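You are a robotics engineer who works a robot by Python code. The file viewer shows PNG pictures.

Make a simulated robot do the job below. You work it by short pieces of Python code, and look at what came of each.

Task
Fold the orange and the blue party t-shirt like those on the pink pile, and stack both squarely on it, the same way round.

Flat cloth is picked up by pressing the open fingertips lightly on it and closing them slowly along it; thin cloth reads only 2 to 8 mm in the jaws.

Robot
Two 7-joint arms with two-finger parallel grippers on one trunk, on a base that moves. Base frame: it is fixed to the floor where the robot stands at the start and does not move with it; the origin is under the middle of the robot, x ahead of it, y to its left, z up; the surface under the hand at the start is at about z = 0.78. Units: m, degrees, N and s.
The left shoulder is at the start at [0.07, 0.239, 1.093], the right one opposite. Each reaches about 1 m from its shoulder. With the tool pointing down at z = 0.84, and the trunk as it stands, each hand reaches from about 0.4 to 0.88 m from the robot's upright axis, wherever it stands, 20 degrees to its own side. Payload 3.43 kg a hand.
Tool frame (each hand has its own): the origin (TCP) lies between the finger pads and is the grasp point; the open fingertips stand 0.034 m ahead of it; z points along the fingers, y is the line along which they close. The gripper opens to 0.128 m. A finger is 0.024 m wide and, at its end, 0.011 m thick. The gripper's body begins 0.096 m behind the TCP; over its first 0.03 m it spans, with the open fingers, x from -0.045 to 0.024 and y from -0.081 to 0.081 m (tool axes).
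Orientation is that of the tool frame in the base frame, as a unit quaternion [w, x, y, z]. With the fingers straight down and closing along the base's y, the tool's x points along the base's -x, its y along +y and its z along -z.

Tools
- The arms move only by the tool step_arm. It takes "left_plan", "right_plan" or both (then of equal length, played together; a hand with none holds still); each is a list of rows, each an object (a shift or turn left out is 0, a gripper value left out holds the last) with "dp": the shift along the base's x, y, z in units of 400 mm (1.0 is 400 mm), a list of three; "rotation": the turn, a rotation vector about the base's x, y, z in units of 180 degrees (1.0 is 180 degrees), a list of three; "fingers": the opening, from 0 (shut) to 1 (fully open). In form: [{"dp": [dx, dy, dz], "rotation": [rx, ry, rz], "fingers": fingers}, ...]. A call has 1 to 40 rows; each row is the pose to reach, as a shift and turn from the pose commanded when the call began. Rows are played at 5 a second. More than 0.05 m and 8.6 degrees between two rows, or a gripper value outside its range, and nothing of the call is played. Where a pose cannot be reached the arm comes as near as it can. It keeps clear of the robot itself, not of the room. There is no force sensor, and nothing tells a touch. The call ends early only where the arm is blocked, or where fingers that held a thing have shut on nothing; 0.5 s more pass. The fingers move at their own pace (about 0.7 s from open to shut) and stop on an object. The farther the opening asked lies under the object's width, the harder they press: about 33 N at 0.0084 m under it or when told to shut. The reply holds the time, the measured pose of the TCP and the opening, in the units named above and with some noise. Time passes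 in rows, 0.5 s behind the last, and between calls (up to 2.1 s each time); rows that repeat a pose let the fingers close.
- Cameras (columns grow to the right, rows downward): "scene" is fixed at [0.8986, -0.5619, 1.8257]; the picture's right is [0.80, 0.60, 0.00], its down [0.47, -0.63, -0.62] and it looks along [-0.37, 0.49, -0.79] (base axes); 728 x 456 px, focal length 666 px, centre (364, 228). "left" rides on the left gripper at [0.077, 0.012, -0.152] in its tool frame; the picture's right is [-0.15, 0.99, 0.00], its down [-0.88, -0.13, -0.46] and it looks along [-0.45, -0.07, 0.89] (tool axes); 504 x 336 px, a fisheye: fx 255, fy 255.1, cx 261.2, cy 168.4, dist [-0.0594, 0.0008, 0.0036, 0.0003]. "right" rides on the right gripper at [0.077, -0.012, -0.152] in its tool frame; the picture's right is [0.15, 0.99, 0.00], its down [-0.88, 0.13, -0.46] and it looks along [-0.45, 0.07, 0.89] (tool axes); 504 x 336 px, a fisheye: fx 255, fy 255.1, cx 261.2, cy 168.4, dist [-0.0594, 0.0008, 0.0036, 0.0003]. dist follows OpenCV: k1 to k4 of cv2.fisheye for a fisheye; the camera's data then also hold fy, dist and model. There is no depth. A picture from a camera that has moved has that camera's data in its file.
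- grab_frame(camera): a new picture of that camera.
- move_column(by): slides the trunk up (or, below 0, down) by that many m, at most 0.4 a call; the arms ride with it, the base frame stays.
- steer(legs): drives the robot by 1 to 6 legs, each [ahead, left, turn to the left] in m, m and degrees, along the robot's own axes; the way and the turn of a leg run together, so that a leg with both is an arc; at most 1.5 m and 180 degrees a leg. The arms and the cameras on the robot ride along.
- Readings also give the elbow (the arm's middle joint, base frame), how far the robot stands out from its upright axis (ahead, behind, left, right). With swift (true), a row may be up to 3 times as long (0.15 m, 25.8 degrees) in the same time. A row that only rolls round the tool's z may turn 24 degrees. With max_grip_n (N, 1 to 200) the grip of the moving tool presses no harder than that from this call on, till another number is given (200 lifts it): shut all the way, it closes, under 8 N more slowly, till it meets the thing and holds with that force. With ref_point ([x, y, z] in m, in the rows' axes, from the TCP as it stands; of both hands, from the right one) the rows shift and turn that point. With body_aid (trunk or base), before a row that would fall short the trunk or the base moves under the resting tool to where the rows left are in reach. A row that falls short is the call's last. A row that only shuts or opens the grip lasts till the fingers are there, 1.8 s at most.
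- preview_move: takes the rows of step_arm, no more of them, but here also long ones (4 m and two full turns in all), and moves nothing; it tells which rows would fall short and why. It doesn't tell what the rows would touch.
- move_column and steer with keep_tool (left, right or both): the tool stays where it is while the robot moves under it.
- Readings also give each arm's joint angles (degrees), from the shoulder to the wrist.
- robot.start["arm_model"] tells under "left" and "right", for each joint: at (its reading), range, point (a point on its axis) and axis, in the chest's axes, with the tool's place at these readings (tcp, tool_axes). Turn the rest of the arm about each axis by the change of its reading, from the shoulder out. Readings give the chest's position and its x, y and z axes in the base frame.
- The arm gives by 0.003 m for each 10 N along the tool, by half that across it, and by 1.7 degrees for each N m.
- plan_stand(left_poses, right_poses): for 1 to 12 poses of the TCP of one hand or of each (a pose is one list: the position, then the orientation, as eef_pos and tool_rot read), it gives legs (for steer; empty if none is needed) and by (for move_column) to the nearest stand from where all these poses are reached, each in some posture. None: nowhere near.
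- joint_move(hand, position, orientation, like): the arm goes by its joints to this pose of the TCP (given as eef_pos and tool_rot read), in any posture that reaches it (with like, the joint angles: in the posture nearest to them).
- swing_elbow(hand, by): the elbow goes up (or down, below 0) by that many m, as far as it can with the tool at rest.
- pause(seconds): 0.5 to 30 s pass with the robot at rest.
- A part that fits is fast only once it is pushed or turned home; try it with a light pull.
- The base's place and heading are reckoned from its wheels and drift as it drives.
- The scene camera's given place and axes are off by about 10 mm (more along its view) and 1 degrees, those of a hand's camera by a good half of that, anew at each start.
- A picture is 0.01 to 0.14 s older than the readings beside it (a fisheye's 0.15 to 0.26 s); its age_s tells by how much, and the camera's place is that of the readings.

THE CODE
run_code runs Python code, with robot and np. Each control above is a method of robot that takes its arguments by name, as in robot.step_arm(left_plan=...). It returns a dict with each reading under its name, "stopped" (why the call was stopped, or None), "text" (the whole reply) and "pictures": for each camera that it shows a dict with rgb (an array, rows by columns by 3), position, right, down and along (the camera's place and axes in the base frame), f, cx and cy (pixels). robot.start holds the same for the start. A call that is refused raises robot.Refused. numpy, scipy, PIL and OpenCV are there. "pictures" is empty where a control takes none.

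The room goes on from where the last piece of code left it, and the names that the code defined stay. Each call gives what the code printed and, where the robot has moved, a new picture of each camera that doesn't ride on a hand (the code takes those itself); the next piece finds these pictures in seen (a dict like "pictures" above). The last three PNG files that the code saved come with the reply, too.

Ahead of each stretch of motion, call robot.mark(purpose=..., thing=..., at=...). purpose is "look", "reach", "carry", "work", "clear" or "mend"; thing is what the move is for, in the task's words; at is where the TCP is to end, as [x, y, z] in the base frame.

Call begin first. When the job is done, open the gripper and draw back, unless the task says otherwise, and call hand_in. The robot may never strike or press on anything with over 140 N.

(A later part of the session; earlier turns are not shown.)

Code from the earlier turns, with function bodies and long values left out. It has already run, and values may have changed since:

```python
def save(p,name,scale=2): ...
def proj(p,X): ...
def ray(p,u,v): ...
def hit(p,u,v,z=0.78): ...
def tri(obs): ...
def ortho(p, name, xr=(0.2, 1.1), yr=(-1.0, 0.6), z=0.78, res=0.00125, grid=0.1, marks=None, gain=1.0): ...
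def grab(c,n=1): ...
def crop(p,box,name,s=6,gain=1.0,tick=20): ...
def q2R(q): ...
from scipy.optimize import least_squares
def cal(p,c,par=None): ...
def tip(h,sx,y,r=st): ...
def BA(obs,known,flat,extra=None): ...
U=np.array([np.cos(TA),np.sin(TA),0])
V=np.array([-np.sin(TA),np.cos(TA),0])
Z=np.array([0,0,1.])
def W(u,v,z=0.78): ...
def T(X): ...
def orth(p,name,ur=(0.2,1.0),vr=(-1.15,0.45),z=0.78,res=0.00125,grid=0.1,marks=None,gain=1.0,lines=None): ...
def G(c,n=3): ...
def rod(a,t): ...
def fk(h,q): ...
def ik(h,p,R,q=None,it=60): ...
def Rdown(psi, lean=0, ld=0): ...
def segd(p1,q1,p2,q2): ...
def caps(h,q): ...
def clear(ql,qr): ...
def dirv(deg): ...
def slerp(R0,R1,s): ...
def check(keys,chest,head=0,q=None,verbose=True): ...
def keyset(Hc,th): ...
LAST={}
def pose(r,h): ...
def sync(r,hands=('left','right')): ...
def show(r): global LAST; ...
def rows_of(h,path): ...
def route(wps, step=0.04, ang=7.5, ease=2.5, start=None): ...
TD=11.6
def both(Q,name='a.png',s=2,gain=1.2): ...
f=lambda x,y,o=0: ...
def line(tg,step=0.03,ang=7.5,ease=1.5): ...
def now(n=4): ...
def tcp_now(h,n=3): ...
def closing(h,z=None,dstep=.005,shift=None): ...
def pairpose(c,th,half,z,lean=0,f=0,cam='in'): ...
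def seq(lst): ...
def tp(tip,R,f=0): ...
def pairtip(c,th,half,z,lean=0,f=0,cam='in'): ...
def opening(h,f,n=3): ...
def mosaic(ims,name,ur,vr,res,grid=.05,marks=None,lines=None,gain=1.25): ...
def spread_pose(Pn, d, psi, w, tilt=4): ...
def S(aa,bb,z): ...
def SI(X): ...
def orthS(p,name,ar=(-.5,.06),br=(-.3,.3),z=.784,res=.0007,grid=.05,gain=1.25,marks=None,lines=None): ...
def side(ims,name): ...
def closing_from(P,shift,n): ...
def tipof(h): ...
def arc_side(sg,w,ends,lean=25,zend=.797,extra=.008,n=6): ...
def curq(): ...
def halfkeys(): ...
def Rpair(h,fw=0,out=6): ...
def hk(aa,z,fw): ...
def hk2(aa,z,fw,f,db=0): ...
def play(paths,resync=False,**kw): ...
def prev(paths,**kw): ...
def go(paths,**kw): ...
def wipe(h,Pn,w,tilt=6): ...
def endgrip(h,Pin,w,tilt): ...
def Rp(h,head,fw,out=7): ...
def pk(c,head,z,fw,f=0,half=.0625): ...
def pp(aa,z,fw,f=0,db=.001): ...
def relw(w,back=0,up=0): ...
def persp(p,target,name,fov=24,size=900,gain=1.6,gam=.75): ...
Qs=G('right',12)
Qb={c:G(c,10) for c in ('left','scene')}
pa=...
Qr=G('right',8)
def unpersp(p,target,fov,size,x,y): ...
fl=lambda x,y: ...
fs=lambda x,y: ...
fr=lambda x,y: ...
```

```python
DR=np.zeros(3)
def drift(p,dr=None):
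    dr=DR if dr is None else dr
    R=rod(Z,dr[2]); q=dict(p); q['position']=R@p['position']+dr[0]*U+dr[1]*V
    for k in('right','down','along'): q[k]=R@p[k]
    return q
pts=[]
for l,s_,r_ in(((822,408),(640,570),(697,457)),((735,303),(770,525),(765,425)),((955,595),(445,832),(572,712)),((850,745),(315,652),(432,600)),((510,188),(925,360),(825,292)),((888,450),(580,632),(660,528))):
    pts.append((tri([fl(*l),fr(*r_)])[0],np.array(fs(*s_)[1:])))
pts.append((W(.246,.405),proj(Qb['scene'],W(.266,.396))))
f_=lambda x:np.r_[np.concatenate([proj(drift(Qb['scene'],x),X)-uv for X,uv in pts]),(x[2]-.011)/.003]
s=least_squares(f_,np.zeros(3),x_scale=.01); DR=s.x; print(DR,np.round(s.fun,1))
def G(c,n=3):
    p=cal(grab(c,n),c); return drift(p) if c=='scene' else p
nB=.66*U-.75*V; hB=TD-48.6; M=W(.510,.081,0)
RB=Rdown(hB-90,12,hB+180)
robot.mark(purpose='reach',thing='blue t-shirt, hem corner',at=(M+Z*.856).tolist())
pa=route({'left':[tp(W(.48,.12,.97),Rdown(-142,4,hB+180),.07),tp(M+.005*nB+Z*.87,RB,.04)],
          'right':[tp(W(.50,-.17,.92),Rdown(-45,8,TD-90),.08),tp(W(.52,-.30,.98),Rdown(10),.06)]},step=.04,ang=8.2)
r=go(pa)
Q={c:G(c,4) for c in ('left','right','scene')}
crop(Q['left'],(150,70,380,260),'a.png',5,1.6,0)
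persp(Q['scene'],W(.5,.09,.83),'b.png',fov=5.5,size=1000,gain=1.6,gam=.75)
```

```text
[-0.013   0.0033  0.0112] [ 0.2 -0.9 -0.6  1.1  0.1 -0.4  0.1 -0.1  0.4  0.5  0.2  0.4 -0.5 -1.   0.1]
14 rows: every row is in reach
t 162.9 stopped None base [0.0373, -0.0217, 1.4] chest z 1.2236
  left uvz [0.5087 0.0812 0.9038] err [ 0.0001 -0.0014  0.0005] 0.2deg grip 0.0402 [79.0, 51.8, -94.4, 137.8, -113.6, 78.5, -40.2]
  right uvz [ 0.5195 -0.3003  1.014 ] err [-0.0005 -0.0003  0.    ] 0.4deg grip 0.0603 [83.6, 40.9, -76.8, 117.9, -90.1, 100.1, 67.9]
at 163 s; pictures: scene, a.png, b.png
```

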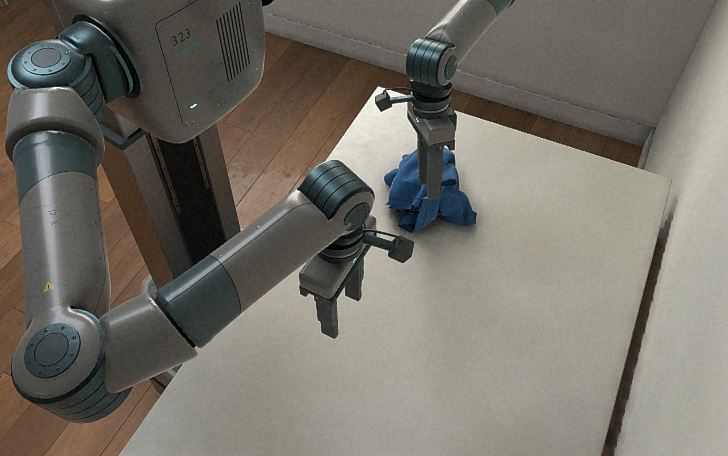

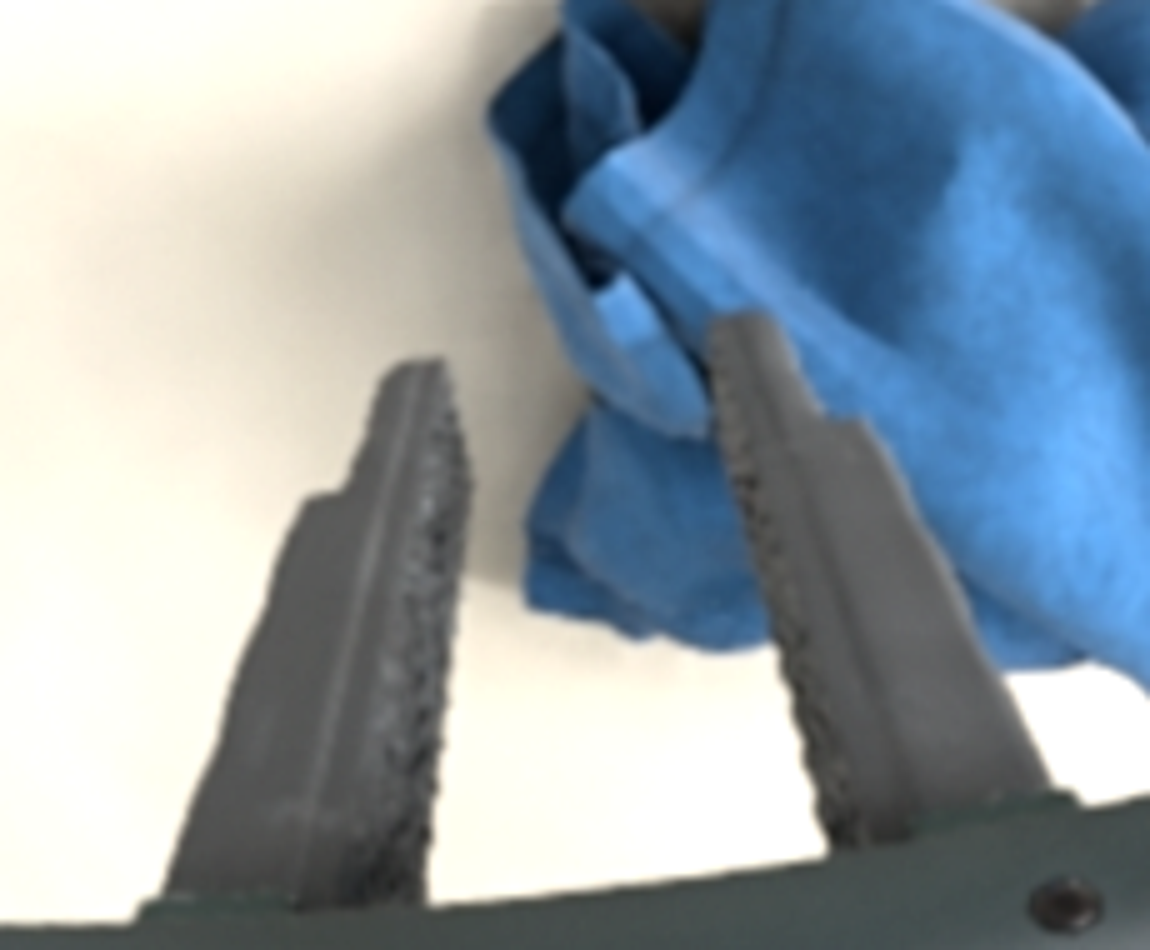

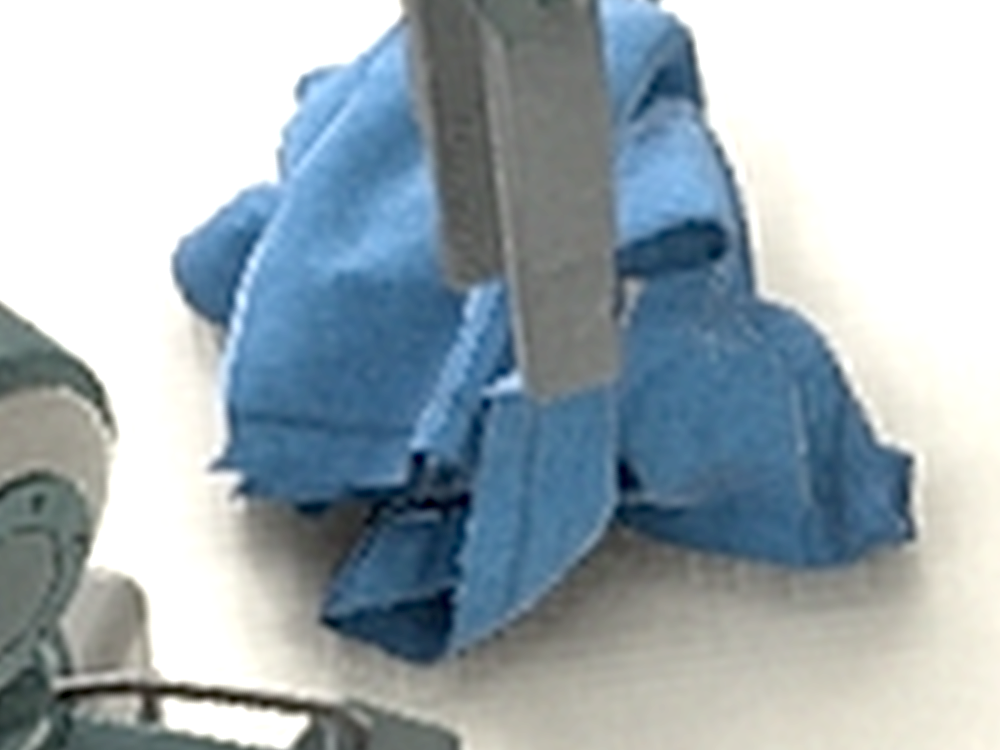

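```python
for n,l,r_ in(('corner',(273.5,124.5),(697,457)),('top',(287,155),(760,422))):
    X,e=tri([(Q['left'],*l),fr(*r_)]); print(n,T(X),(X-M)@nB,(X-M)@dirv(hB+90),e)
yd=RB[:,1]*np.sign(RB[:,1]@nB)
Pin=M-.005*nB+Z*.826
pa=route({'left':[tp(Pin+yd*.02,RB,.04)]},step=.015,ease=1.5)
pa['left']+=[tp(Pin+yd*max(w,.004)/2,RB,w) for w in(.032,.024,.016,.008,0,0)]
r=go(pa)
Q={c:G(c,3) for c in ('left','scene')}
crop(Q['left'],(150,70,380,260),'a.png',5,1.6,0)
```

```text
corner [0.5018 0.0694 0.8462] 0.0032584620195909393 -0.01380641658136477 [array([-0.2,  0.8]), array([ 0.6, -0.2])]
top [0.5215 0.0963 0.8356] -0.003926506706525896 0.018755669452090964 [array([ 0.3, -1. ]), array([-0.7,  0.3])]
11 rows: every row is in reach
t 165.3 stopped None base [0.0373, -0.0217, 1.4] chest z 1.2236
  left uvz [0.5034 0.0872 0.8596] err [ 0.0001 -0.0014 -0.0001] 0.4deg grip 0.0024 [73.5, 52.2, -96.4, 136.3, -120.1, 76.2, -40.8]
  right uvz [ 0.5198 -0.3007  1.0132] err [-0.0002 -0.0007 -0.0008] 0.4deg grip 0.0603 [83.5, 40.9, -76.8, 117.8, -90.2, 100.0, 67.8]
at 165 s; pictures: scene, a.png
```

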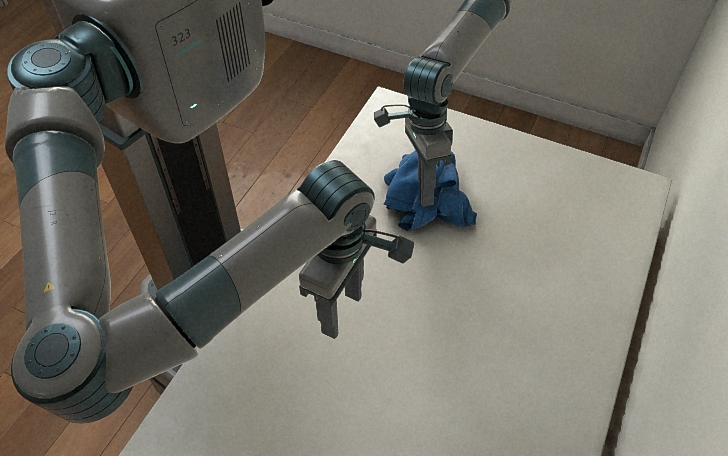

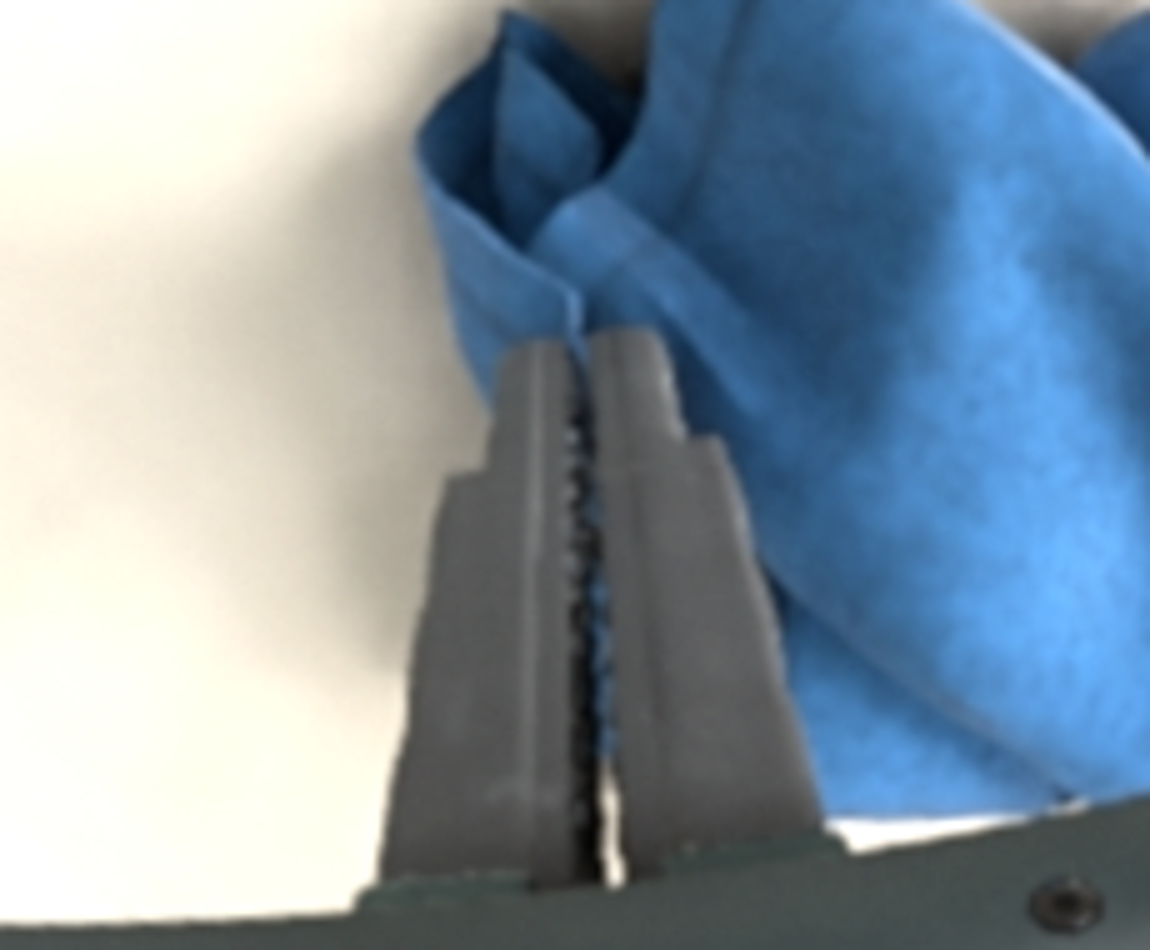

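```python
for X in(W(.5,0,1.3),W(.5,-.05,1.3),W(.55,-.1,1.3),W(.5,0,1.0)): print(proj(Q['scene'],X))
robot.mark(purpose='work',thing='blue t-shirt, lift to unfold',at=W(.53,-.02,1.35).tolist())
pa=route({'left':[tp(W(.51,.07,.95),RB),tp(W(.52,.03,1.15),Rdown(hB-90,18,hB+180)),tp(W(.54,-.02,1.32),Rdown(hB-90,25,hB+180))]},step=.04)
r=go(pa)
Q={c:G(c,3) for c in ('left','right','scene')}; both(Q,s=1.6)
crop(Q['scene'],(280,20,560,340),'b.png',3,1.5,0)
```

```text
[424.0237  19.0667]
[409.1955  39.3713]
[429.289   72.2863]
[410.9639 168.0917]
16 rows: every row is in reach
t 170.0 stopped None base [0.0373, -0.0217, 1.4] chest z 1.2225
  left uvz [ 0.531  -0.0097  1.3503] err [ 0.0005 -0.0004 -0.0005] 0.3deg grip 0.0024 [120.5, 36.7, -69.0, 112.9, -68.4, 96.2, -43.5]
  right uvz [ 0.5196 -0.3009  1.0131] err [-0.0004 -0.0009 -0.0009] 0.4deg grip 0.0603 [83.6, 40.9, -76.8, 117.8, -90.1, 100.1, 67.9]
at 173 s; pictures: scene, a.png, b.png
```

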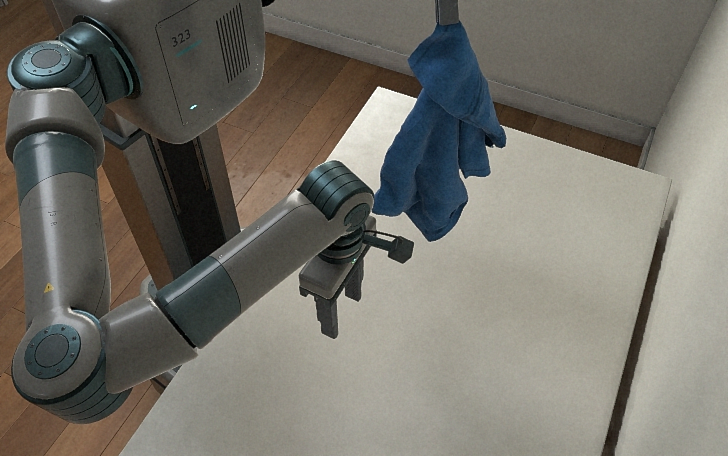

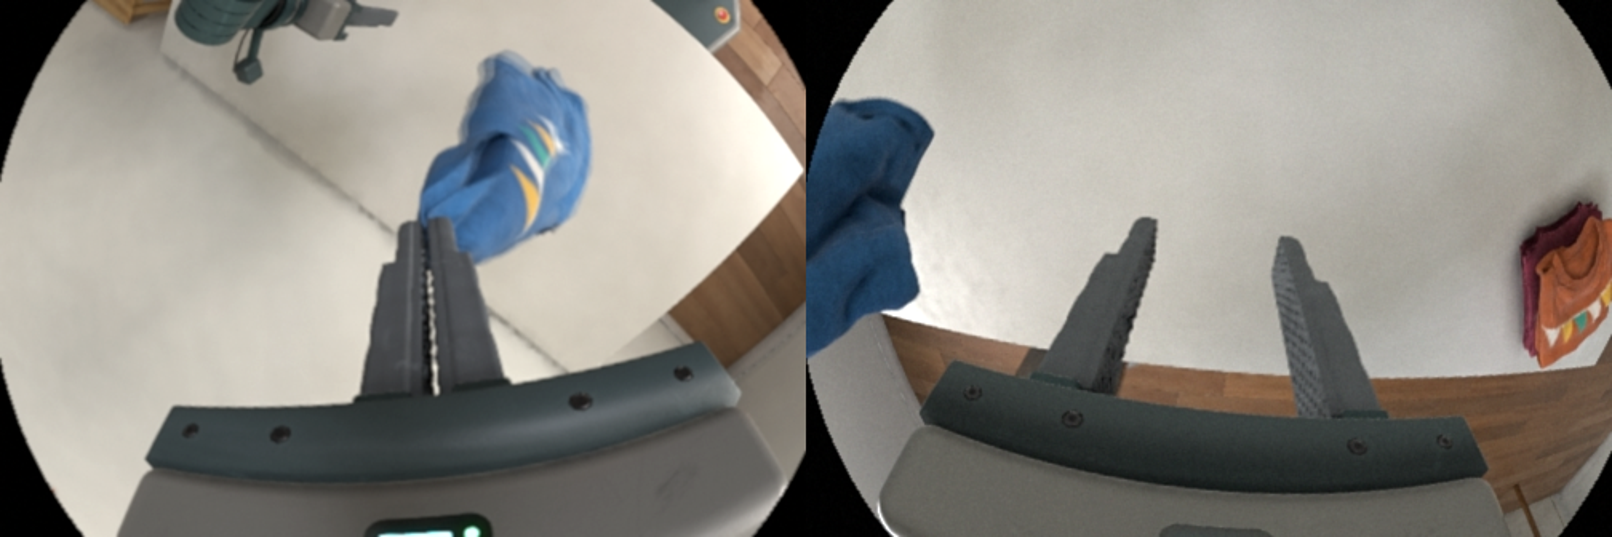

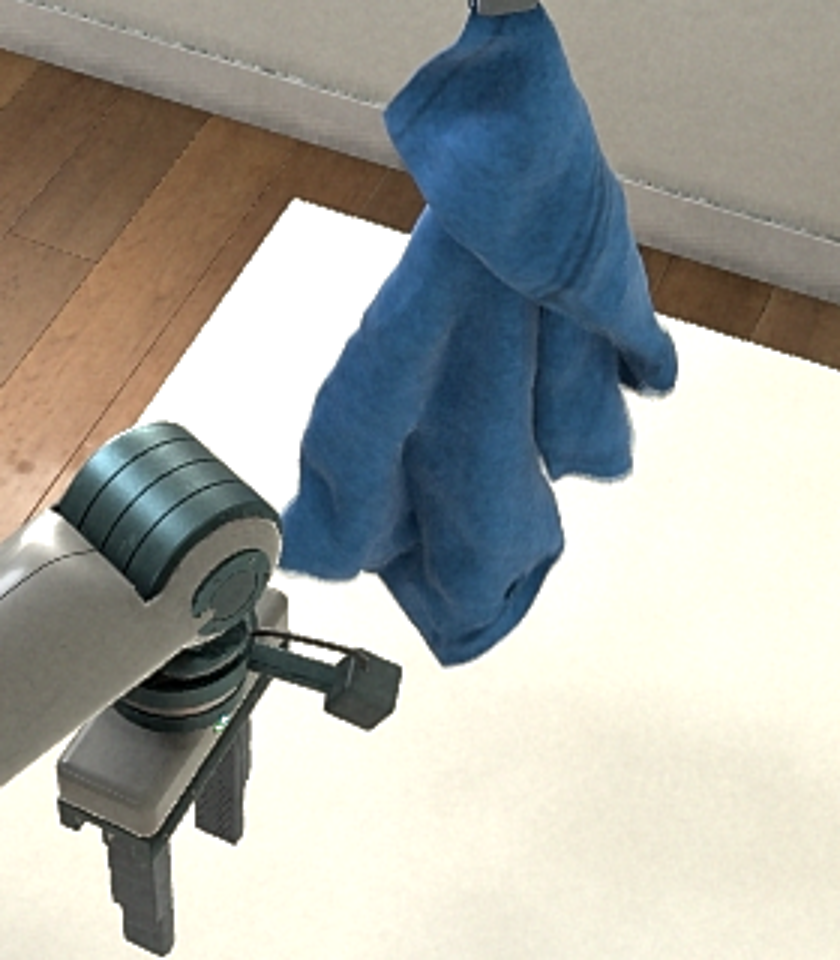

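```python
Q={c:G(c,6) for c in ('left','right','scene')}
persp(Q['scene'],W(.53,0,1.11),'a.png',fov=13,size=1400,gain=2.0,gam=.75)
crop(Q['left'],(230,15,400,185),'b.png',6,1.4,20)
crop(Q['right'],(0,40,110,240),'c.png',5,2.4,20)
```

```text
at 174 s; pictures: a.png, b.png, c.png
```

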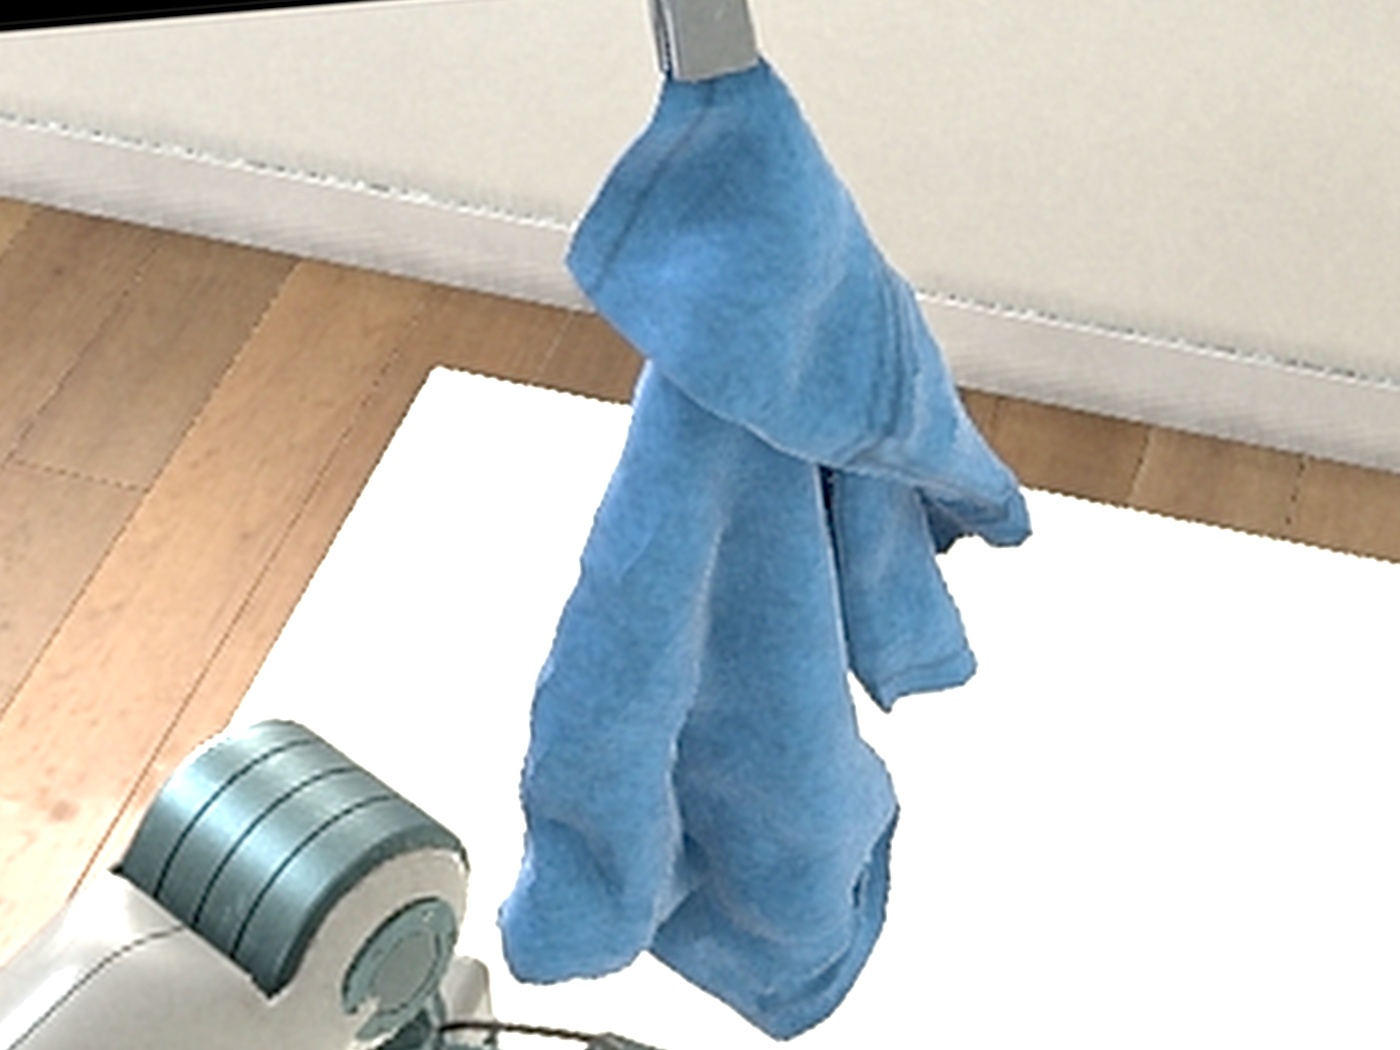

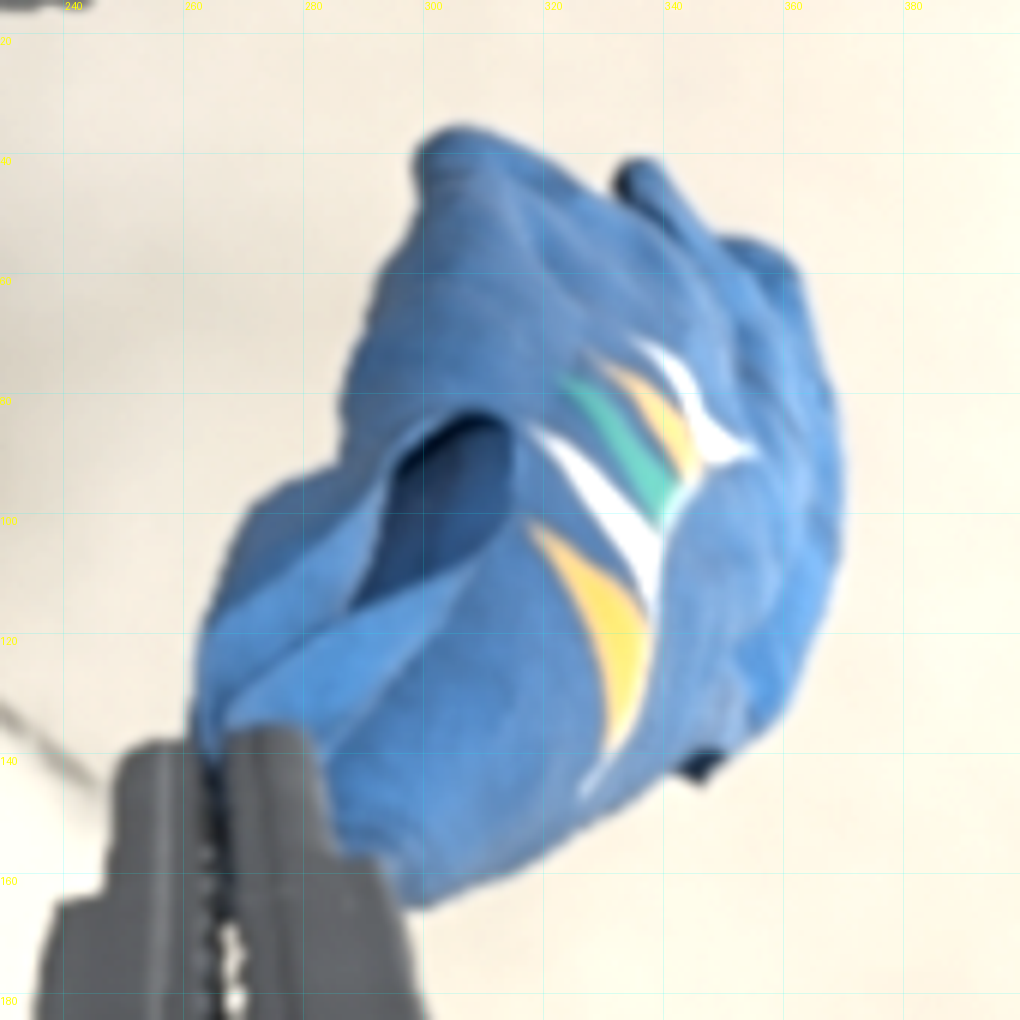

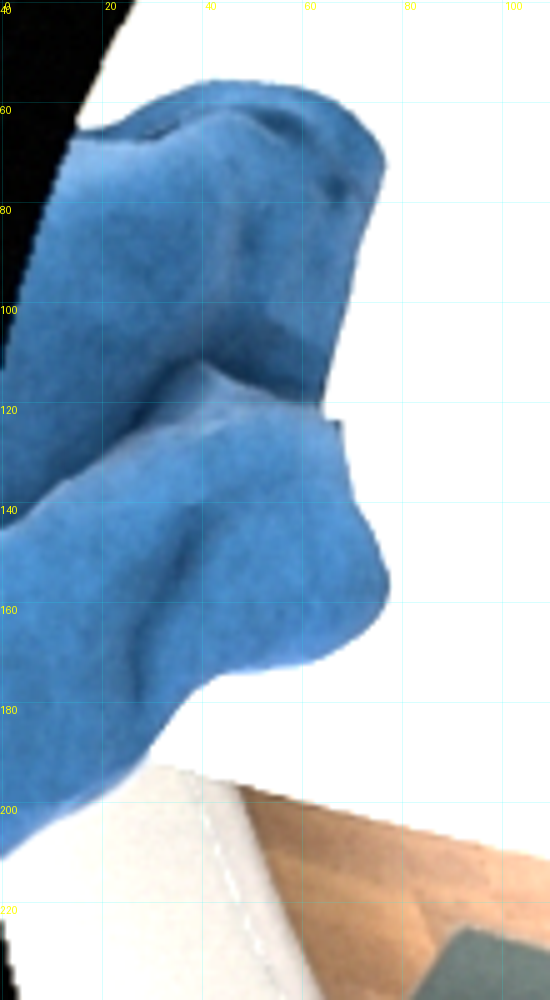

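```python
sync(LAST)
Lt=W(.69,-.02,1.32)
robot.mark(purpose='work',thing='blue t-shirt, turn the free sleeve to the right hand',at=(Lt+Z*.03).tolist())
Rt=W(.52,-.17,1.02)
pa=route({'left':[tp(W(.60,-.02,1.32),Rdown(-70,15,160)),tp(W(.66,-.02,1.32),Rdown(-10,12,180)),tp(Lt,Rdown(48,15,200))],
          'right':[tp(W(.50,-.29,1.0),Rdown(25,15,230),.06),tp(W(.50,-.23,1.01),Rdown(40,35,230),.06),tp(Rt,Rdown(52,55,232),.06)]},step=.04,ang=8)
r=go(pa); r=robot.pause(seconds=1.0)
Q={c:G(c,3) for c in ('left','right','scene')}; both(Q,s=1.6)
persp(Q['scene'],W(.66,-.03,1.08),'b.png',fov=15,size=1200,gain=2.0,gam=.75)
```

```text
25 rows: right hand would fall short: row 19, 20, 21, 22, 23, 24, 25 (row 19: joint 4 at its end (1 is at the shoulder); short by 0.006 m and 3.0 degrees; the last pose is in reach with the trunk moved by 0.1 m; with body_aid the robot looks for a place from which the rows are in reach)
Traceback (most recent call last):
  File "code55", line 8, in <module>
    r=go(pa); r=robot.pause(seconds=1.0)
  File "code38", line 19, in go
    if not prev(paths): raise RuntimeError('not in reach')
                        ^^^^^^^^^^^^^^^^^^^^^^^^^^^^^^^^^^
RuntimeError: not in reach
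at 174 s; pictures: scene
```

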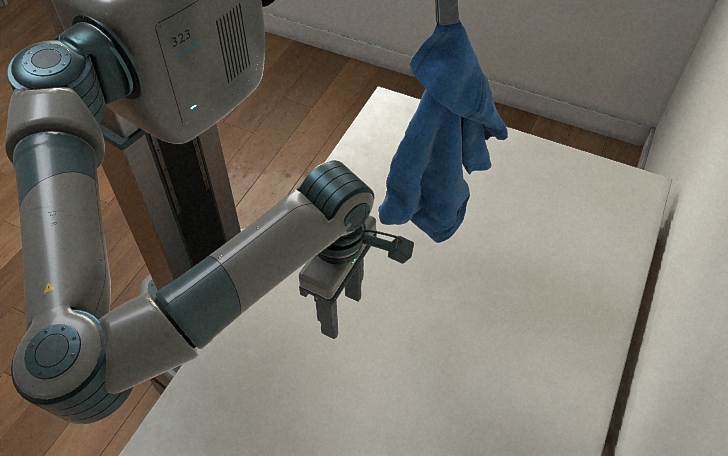

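```python
Lt=W(.71,-.02,1.32); Rt=W(.565,-.19,1.02)
pa=route({'left':[tp(W(.60,-.02,1.32),Rdown(-70,15,160)),tp(W(.67,-.02,1.32),Rdown(-10,12,180)),tp(Lt,Rdown(52,15,200))],
          'right':[tp(W(.53,-.29,1.0),Rdown(25,15,236),.06),tp(W(.545,-.24,1.01),Rdown(42,35,236),.06),tp(Rt,Rdown(58,52,238),.06)]},step=.04,ang=8)
r=go(pa); r=robot.pause(seconds=1.0)
Q={c:G(c,3) for c in ('left','right','scene')}; both(Q,s=1.6)
persp(Q['scene'],W(.68,-.03,1.08),'b.png',fov=15,size=1200,gain=2.0,gam=.75)
```

```text
25 rows: every row is in reach
t 180.1 stopped None base [0.0373, -0.0217, 1.4] chest z 1.2238
  left uvz [ 0.7008 -0.0216  1.3535] err [-0.0005 -0.0003  0.0007] 0.5deg grip 0.0024 [131.0, 20.4, -101.7, 75.3, -68.1, 98.3, 102.9]
  right uvz [ 0.5467 -0.2097  1.0414] err [ 0.0002 -0.0003  0.0005] 0.4deg grip 0.0603 [65.7, 52.0, -66.7, 135.3, -120.0, 55.2, 26.9]
at 182 s; pictures: scene, a.png, b.png
```

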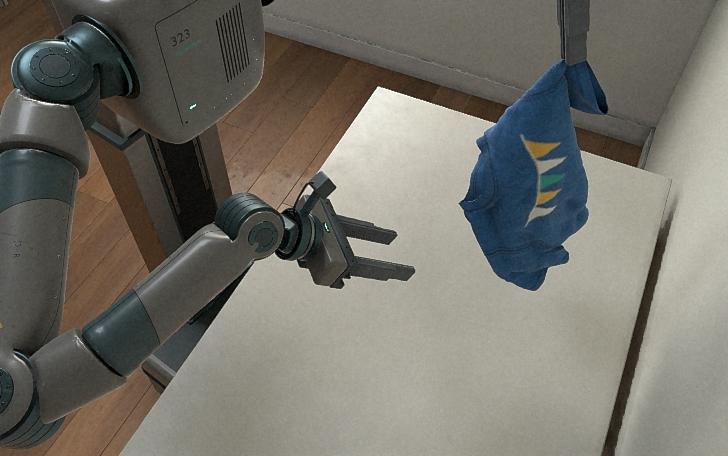

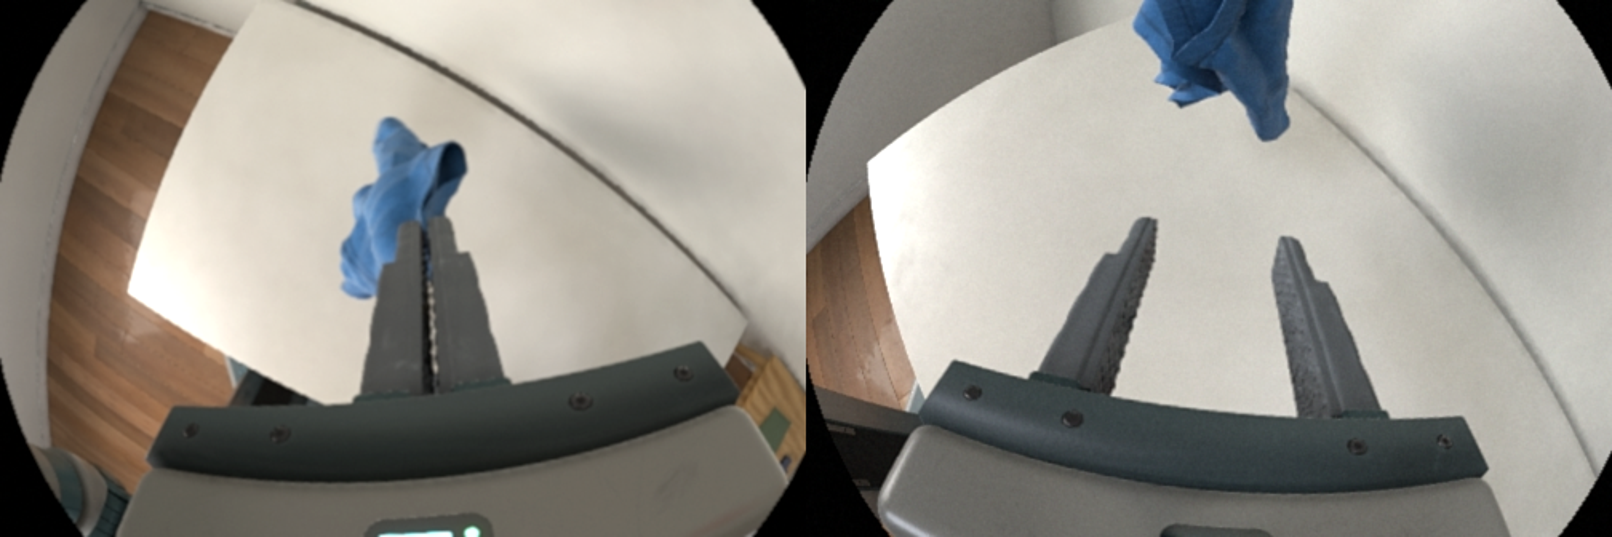

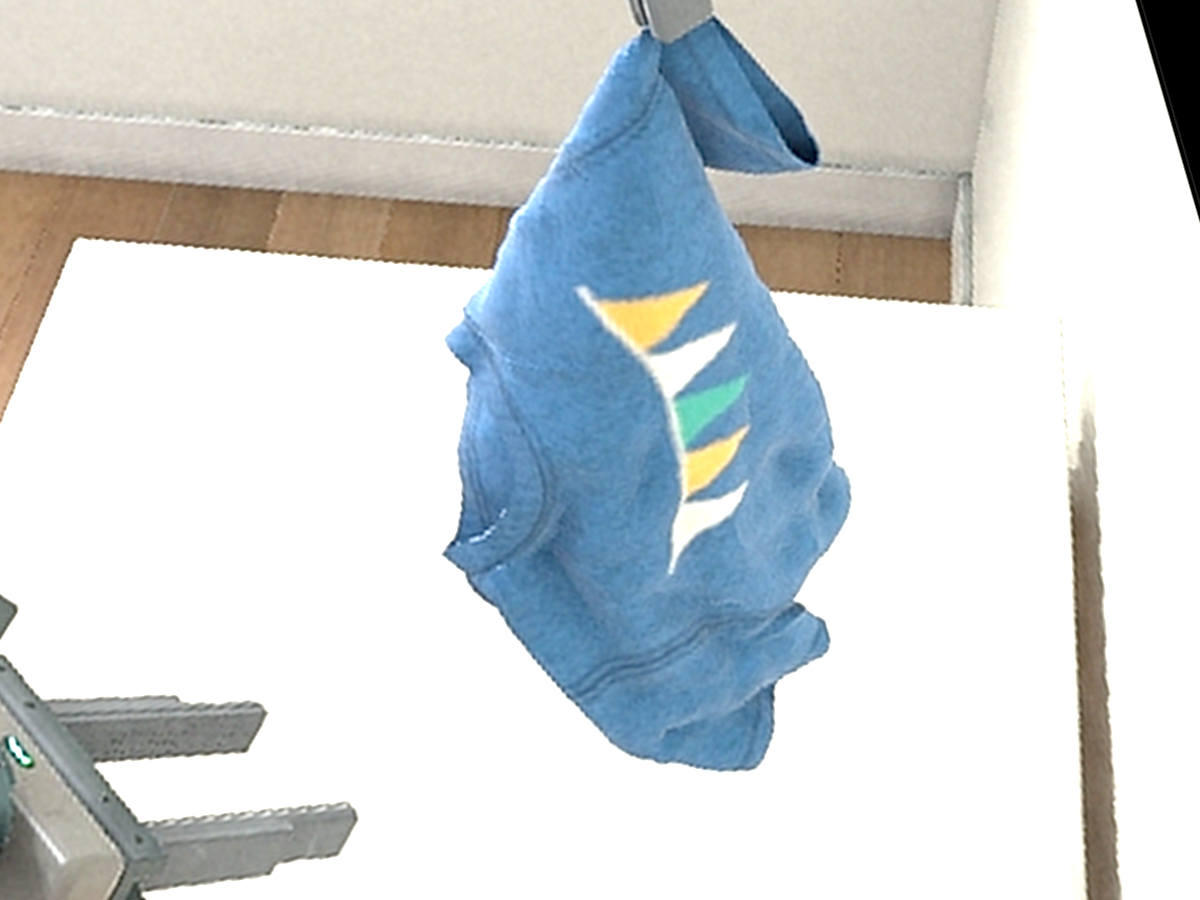

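```python
Q={c:G(c,5) for c in ('left','right','scene')}
crop(Q['right'],(190,0,320,100),'a.png',9,2.0,10)
crop(Q['scene'],(445,130,605,300),'b.png',6,2.2,10)
for n,uv in(('neck2',(460.5,204)),('seam2',(487,260)),('low',(532,290)),('sl mid',(500,277))):
    print(n)
    for v in(-.02,-.05,-.08,-.11,-.14):
        d=ray(Q['scene'],*uv); o=Q['scene']['position']; X=o+d*(v-o@V)/(d@V); print('   ',T(X),proj(Q['right'],X).round(1))
```

```text
neck2
    [ 0.6018 -0.02    0.9794] [195.3  59.8]
    [ 0.6089 -0.05    1.0157] [211.2  48. ]
    [ 0.6159 -0.08    1.0521] [232.5  33.4]
    [ 0.623  -0.11    1.0884] [261.6  15.4]
    [ 0.63   -0.14    1.1248] [301.5  -6. ]
seam2
    [ 0.6689 -0.02    0.8561] [233.4  96.9]
    [ 0.6731 -0.05    0.8976] [247.4  91.1]
    [ 0.6774 -0.08    0.9391] [264.9  84.2]
    [ 0.6816 -0.11    0.9806] [287.   75.9]
    [ 0.6859 -0.14    1.0221] [315.1  66.2]
low
    [ 0.7612 -0.02    0.8197] [270.3  89.9]
    [ 0.7616 -0.05    0.8627] [284.2  85. ]
    [ 0.762  -0.08    0.9057] [300.9  79.4]
    [ 0.7624 -0.11    0.9488] [321.   73.1]
    [ 0.7628 -0.14    0.9918] [345.2  66.1]
sl mid
    [ 0.6998 -0.02    0.821 ] [245.9 101.9]
    [ 0.7027 -0.05    0.864 ] [259.4  96.9]
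    [ 0.7057 -0.08    0.9069] [276.   91.2]
    [ 0.7086 -0.11    0.9499] [296.5  84.4]
    [ 0.7116 -0.14    0.9929] [322.1  76.6]
at 182 s; pictures: a.png, b.png
```

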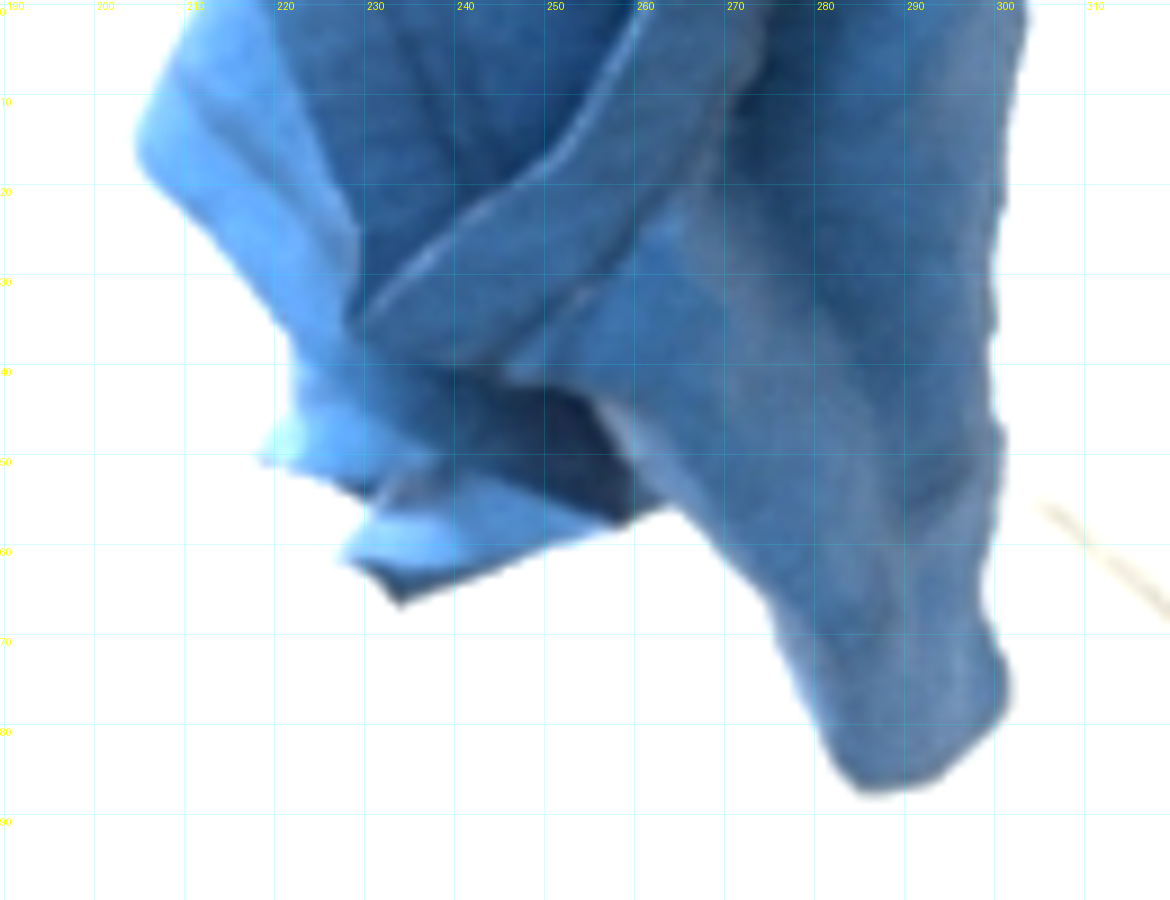

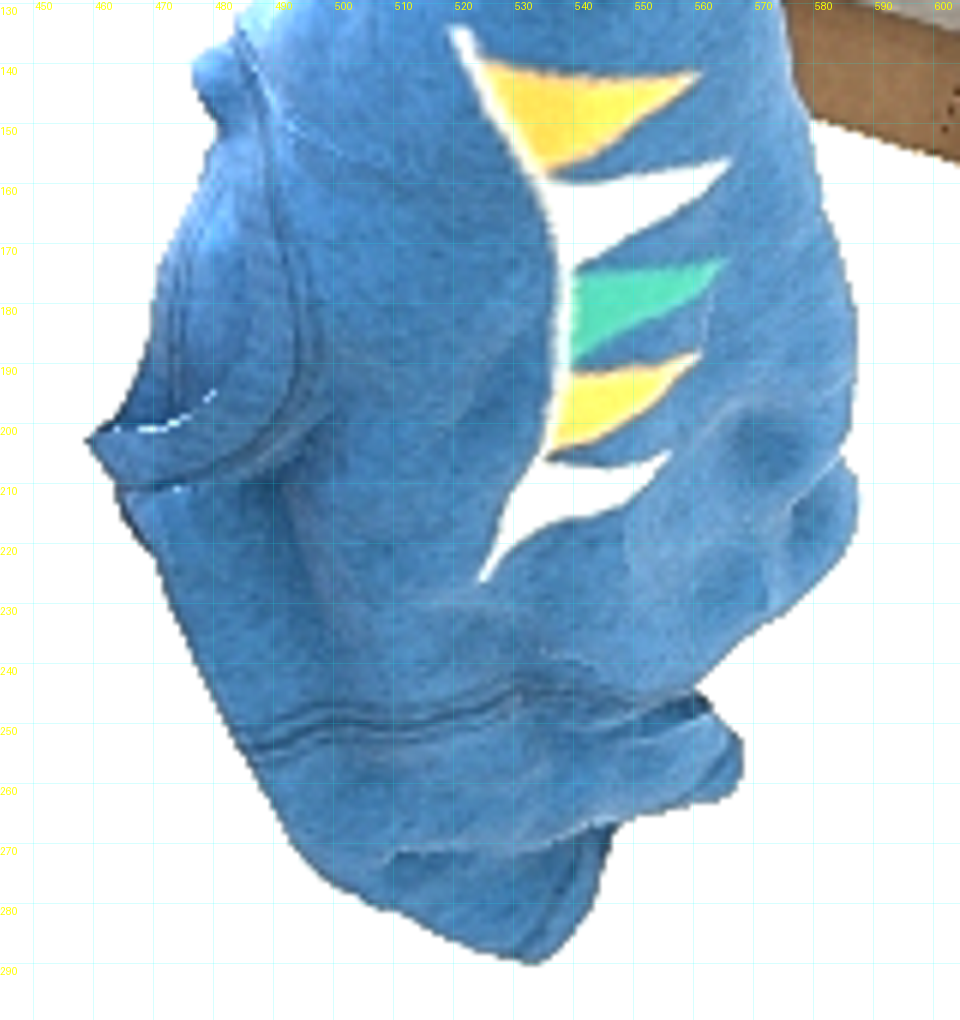

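```python
hd=TD+30; RG=Rdown(hd,92,hd+180); Gp=W(.745,-.070,.908)
robot.mark(purpose='reach',thing='blue t-shirt, second sleeve',at=(Gp-.034*RG[:,2]).tolist())
pa=route({'right':[tp(W(.60,-.17,.95),Rdown(50,72,230),.07),tp(Gp-.075*RG[:,2],RG,.07)]},step=.03,ang=7)
r=go(pa)
Q={c:G(c,4) for c in ('right','scene')}
crop(Q['right'],(150,0,380,240),'a.png',4,1.8,20)
crop(Q['scene'],(420,160,605,330),'b.png',5,2.0,10)
```

```text
10 rows: every row is in reach
t 184.5 stopped None base [0.0372, -0.0217, 1.4] chest z 1.2233
  left uvz [ 0.7009 -0.0204  1.3535] err [-0.0004  0.0009  0.0007] 0.5deg grip 0.0024 [131.0, 20.3, -101.8, 75.1, -68.1, 98.4, 102.7]
  right uvz [ 0.6506 -0.1239  0.9042] err [-0.0001  0.0005  0.    ] 0.6deg grip 0.0684 [12.2, 16.4, -35.8, 108.6, -161.3, 15.5, 2.1]
at 185 s; pictures: scene, a.png, b.png
```

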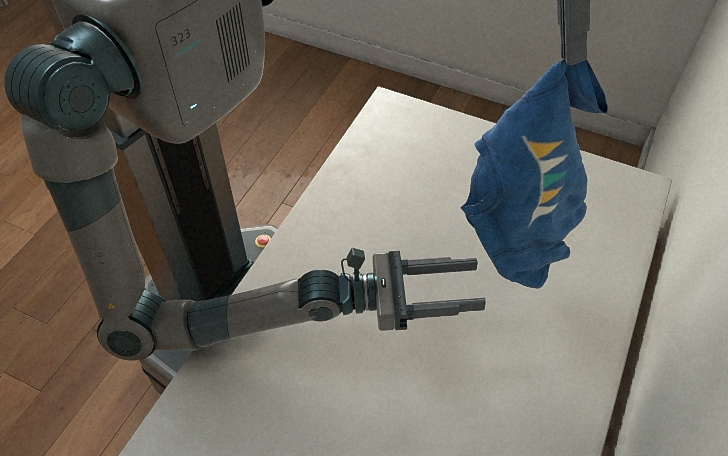

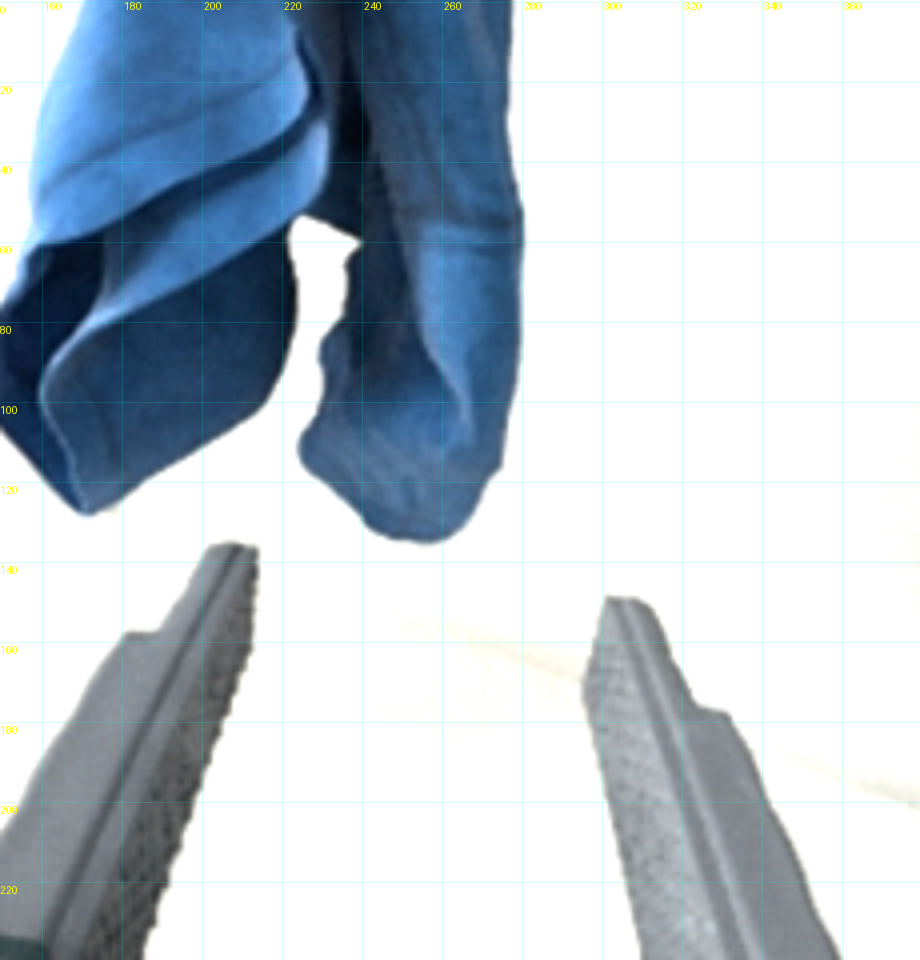

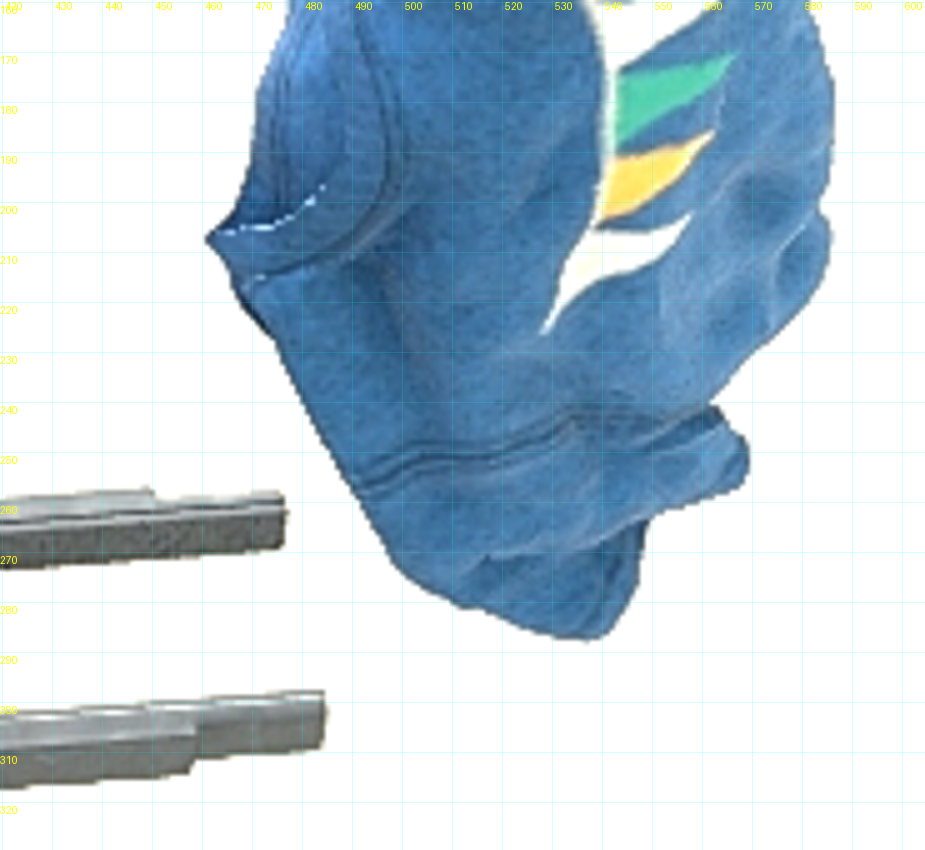

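```python
print(LAST['right_elbow'],T(LAST['right_elbow']))
t0=tipof('right'); loc=lambda X:np.round(RG.T@(X-t0),3)
print(tri([(Q['right'],266,57),(Q['scene'],491,259)]), loc(tri([(Q['right'],266,57),(Q['scene'],491,259)])[0]))
for n,uv in(('p1',(499,273)),('p2',(513,281)),('p3',(526,286)),('tip',(538,287))):
    print(n)
    for v in(-.03,-.045,-.06,-.075,-.09,-.105):
        d=ray(Q['scene'],*uv); o=Q['scene']['position']; X=o+d*(v-o@V)/(d@V); print('   ',T(X),loc(X),proj(Q['right'],X).round(1))
```

```text
[0.23, -0.359, 0.822] [ 0.1531 -0.3979  0.822 ]
(array([0.6916, 0.0379, 0.9816]), [array([3.5, 3.2]), array([-0.1, -2.3])]) [ 0.076 -0.002  0.01 ]
p1
    [ 0.697  -0.03    0.8459] [-0.061 -0.059  0.051] [196.2 179.5]
    [ 0.6986 -0.045   0.8672] [-0.04  -0.045  0.046] [208.6 166.2]
    [ 0.7001 -0.06    0.8884] [-0.018 -0.031  0.04 ] [222.8 151.2]
    [ 0.7017 -0.075   0.9097] [ 0.003 -0.017  0.035] [239.1 134.4]
    [ 0.7032 -0.09    0.931 ] [ 0.025 -0.004  0.03 ] [257.4 116. ]
    [ 0.7048 -0.105   0.9522] [0.046 0.01  0.024] [277.6  96.2]
p2
    [ 0.7248 -0.03    0.8385] [-0.07  -0.045  0.075] [211.5 177.2]
    [ 0.7258 -0.045   0.86  ] [-0.048 -0.031  0.069] [223.6 164.8]
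    [ 0.7268 -0.06    0.8814] [-0.026 -0.018  0.063] [237.2 151.1]
    [ 0.7277 -0.075   0.9028] [-0.005 -0.004  0.057] [252.5 135.9]
    [ 0.7287 -0.09    0.9242] [0.017 0.009 0.051] [269.4 119.4]
    [ 0.7297 -0.105   0.9456] [0.039 0.023 0.046] [287.9 101.7]
p3
    [ 0.7492 -0.03    0.8388] [-0.07  -0.033  0.096] [223.6 170.7]
    [ 0.7496 -0.045   0.8602] [-0.048 -0.019  0.09 ] [235.5 158.9]
    [ 0.7501 -0.06    0.8816] [-0.027 -0.006  0.083] [248.7 145.9]
    [ 0.7505 -0.075   0.903 ] [-0.005  0.007  0.077] [263.2 131.7]
    [ 0.751  -0.09    0.9245] [0.017 0.02  0.071] [279.2 116.3]
    [ 0.7514 -0.105   0.9459] [0.038 0.034 0.064] [296.3 100.1]
tip
    [ 0.7691 -0.03    0.8495] [-0.06  -0.023  0.114] [233.5 158.7]
    [ 0.7692 -0.045   0.8706] [-0.038 -0.01   0.107] [245.3 147. ]
    [ 0.7692 -0.06    0.8918] [-0.017  0.003  0.1  ] [258.3 134.3]
    [ 0.7692 -0.075   0.913 ] [0.004 0.016 0.094] [272.4 120.6]
    [ 0.7692 -0.09    0.9342] [0.026 0.029 0.087] [287.7 106. ]
    [ 0.7693 -0.105   0.9554] [0.047 0.042 0.08 ] [304.   90.7]
at 185 s; pictures: none, as the robot has not moved
```

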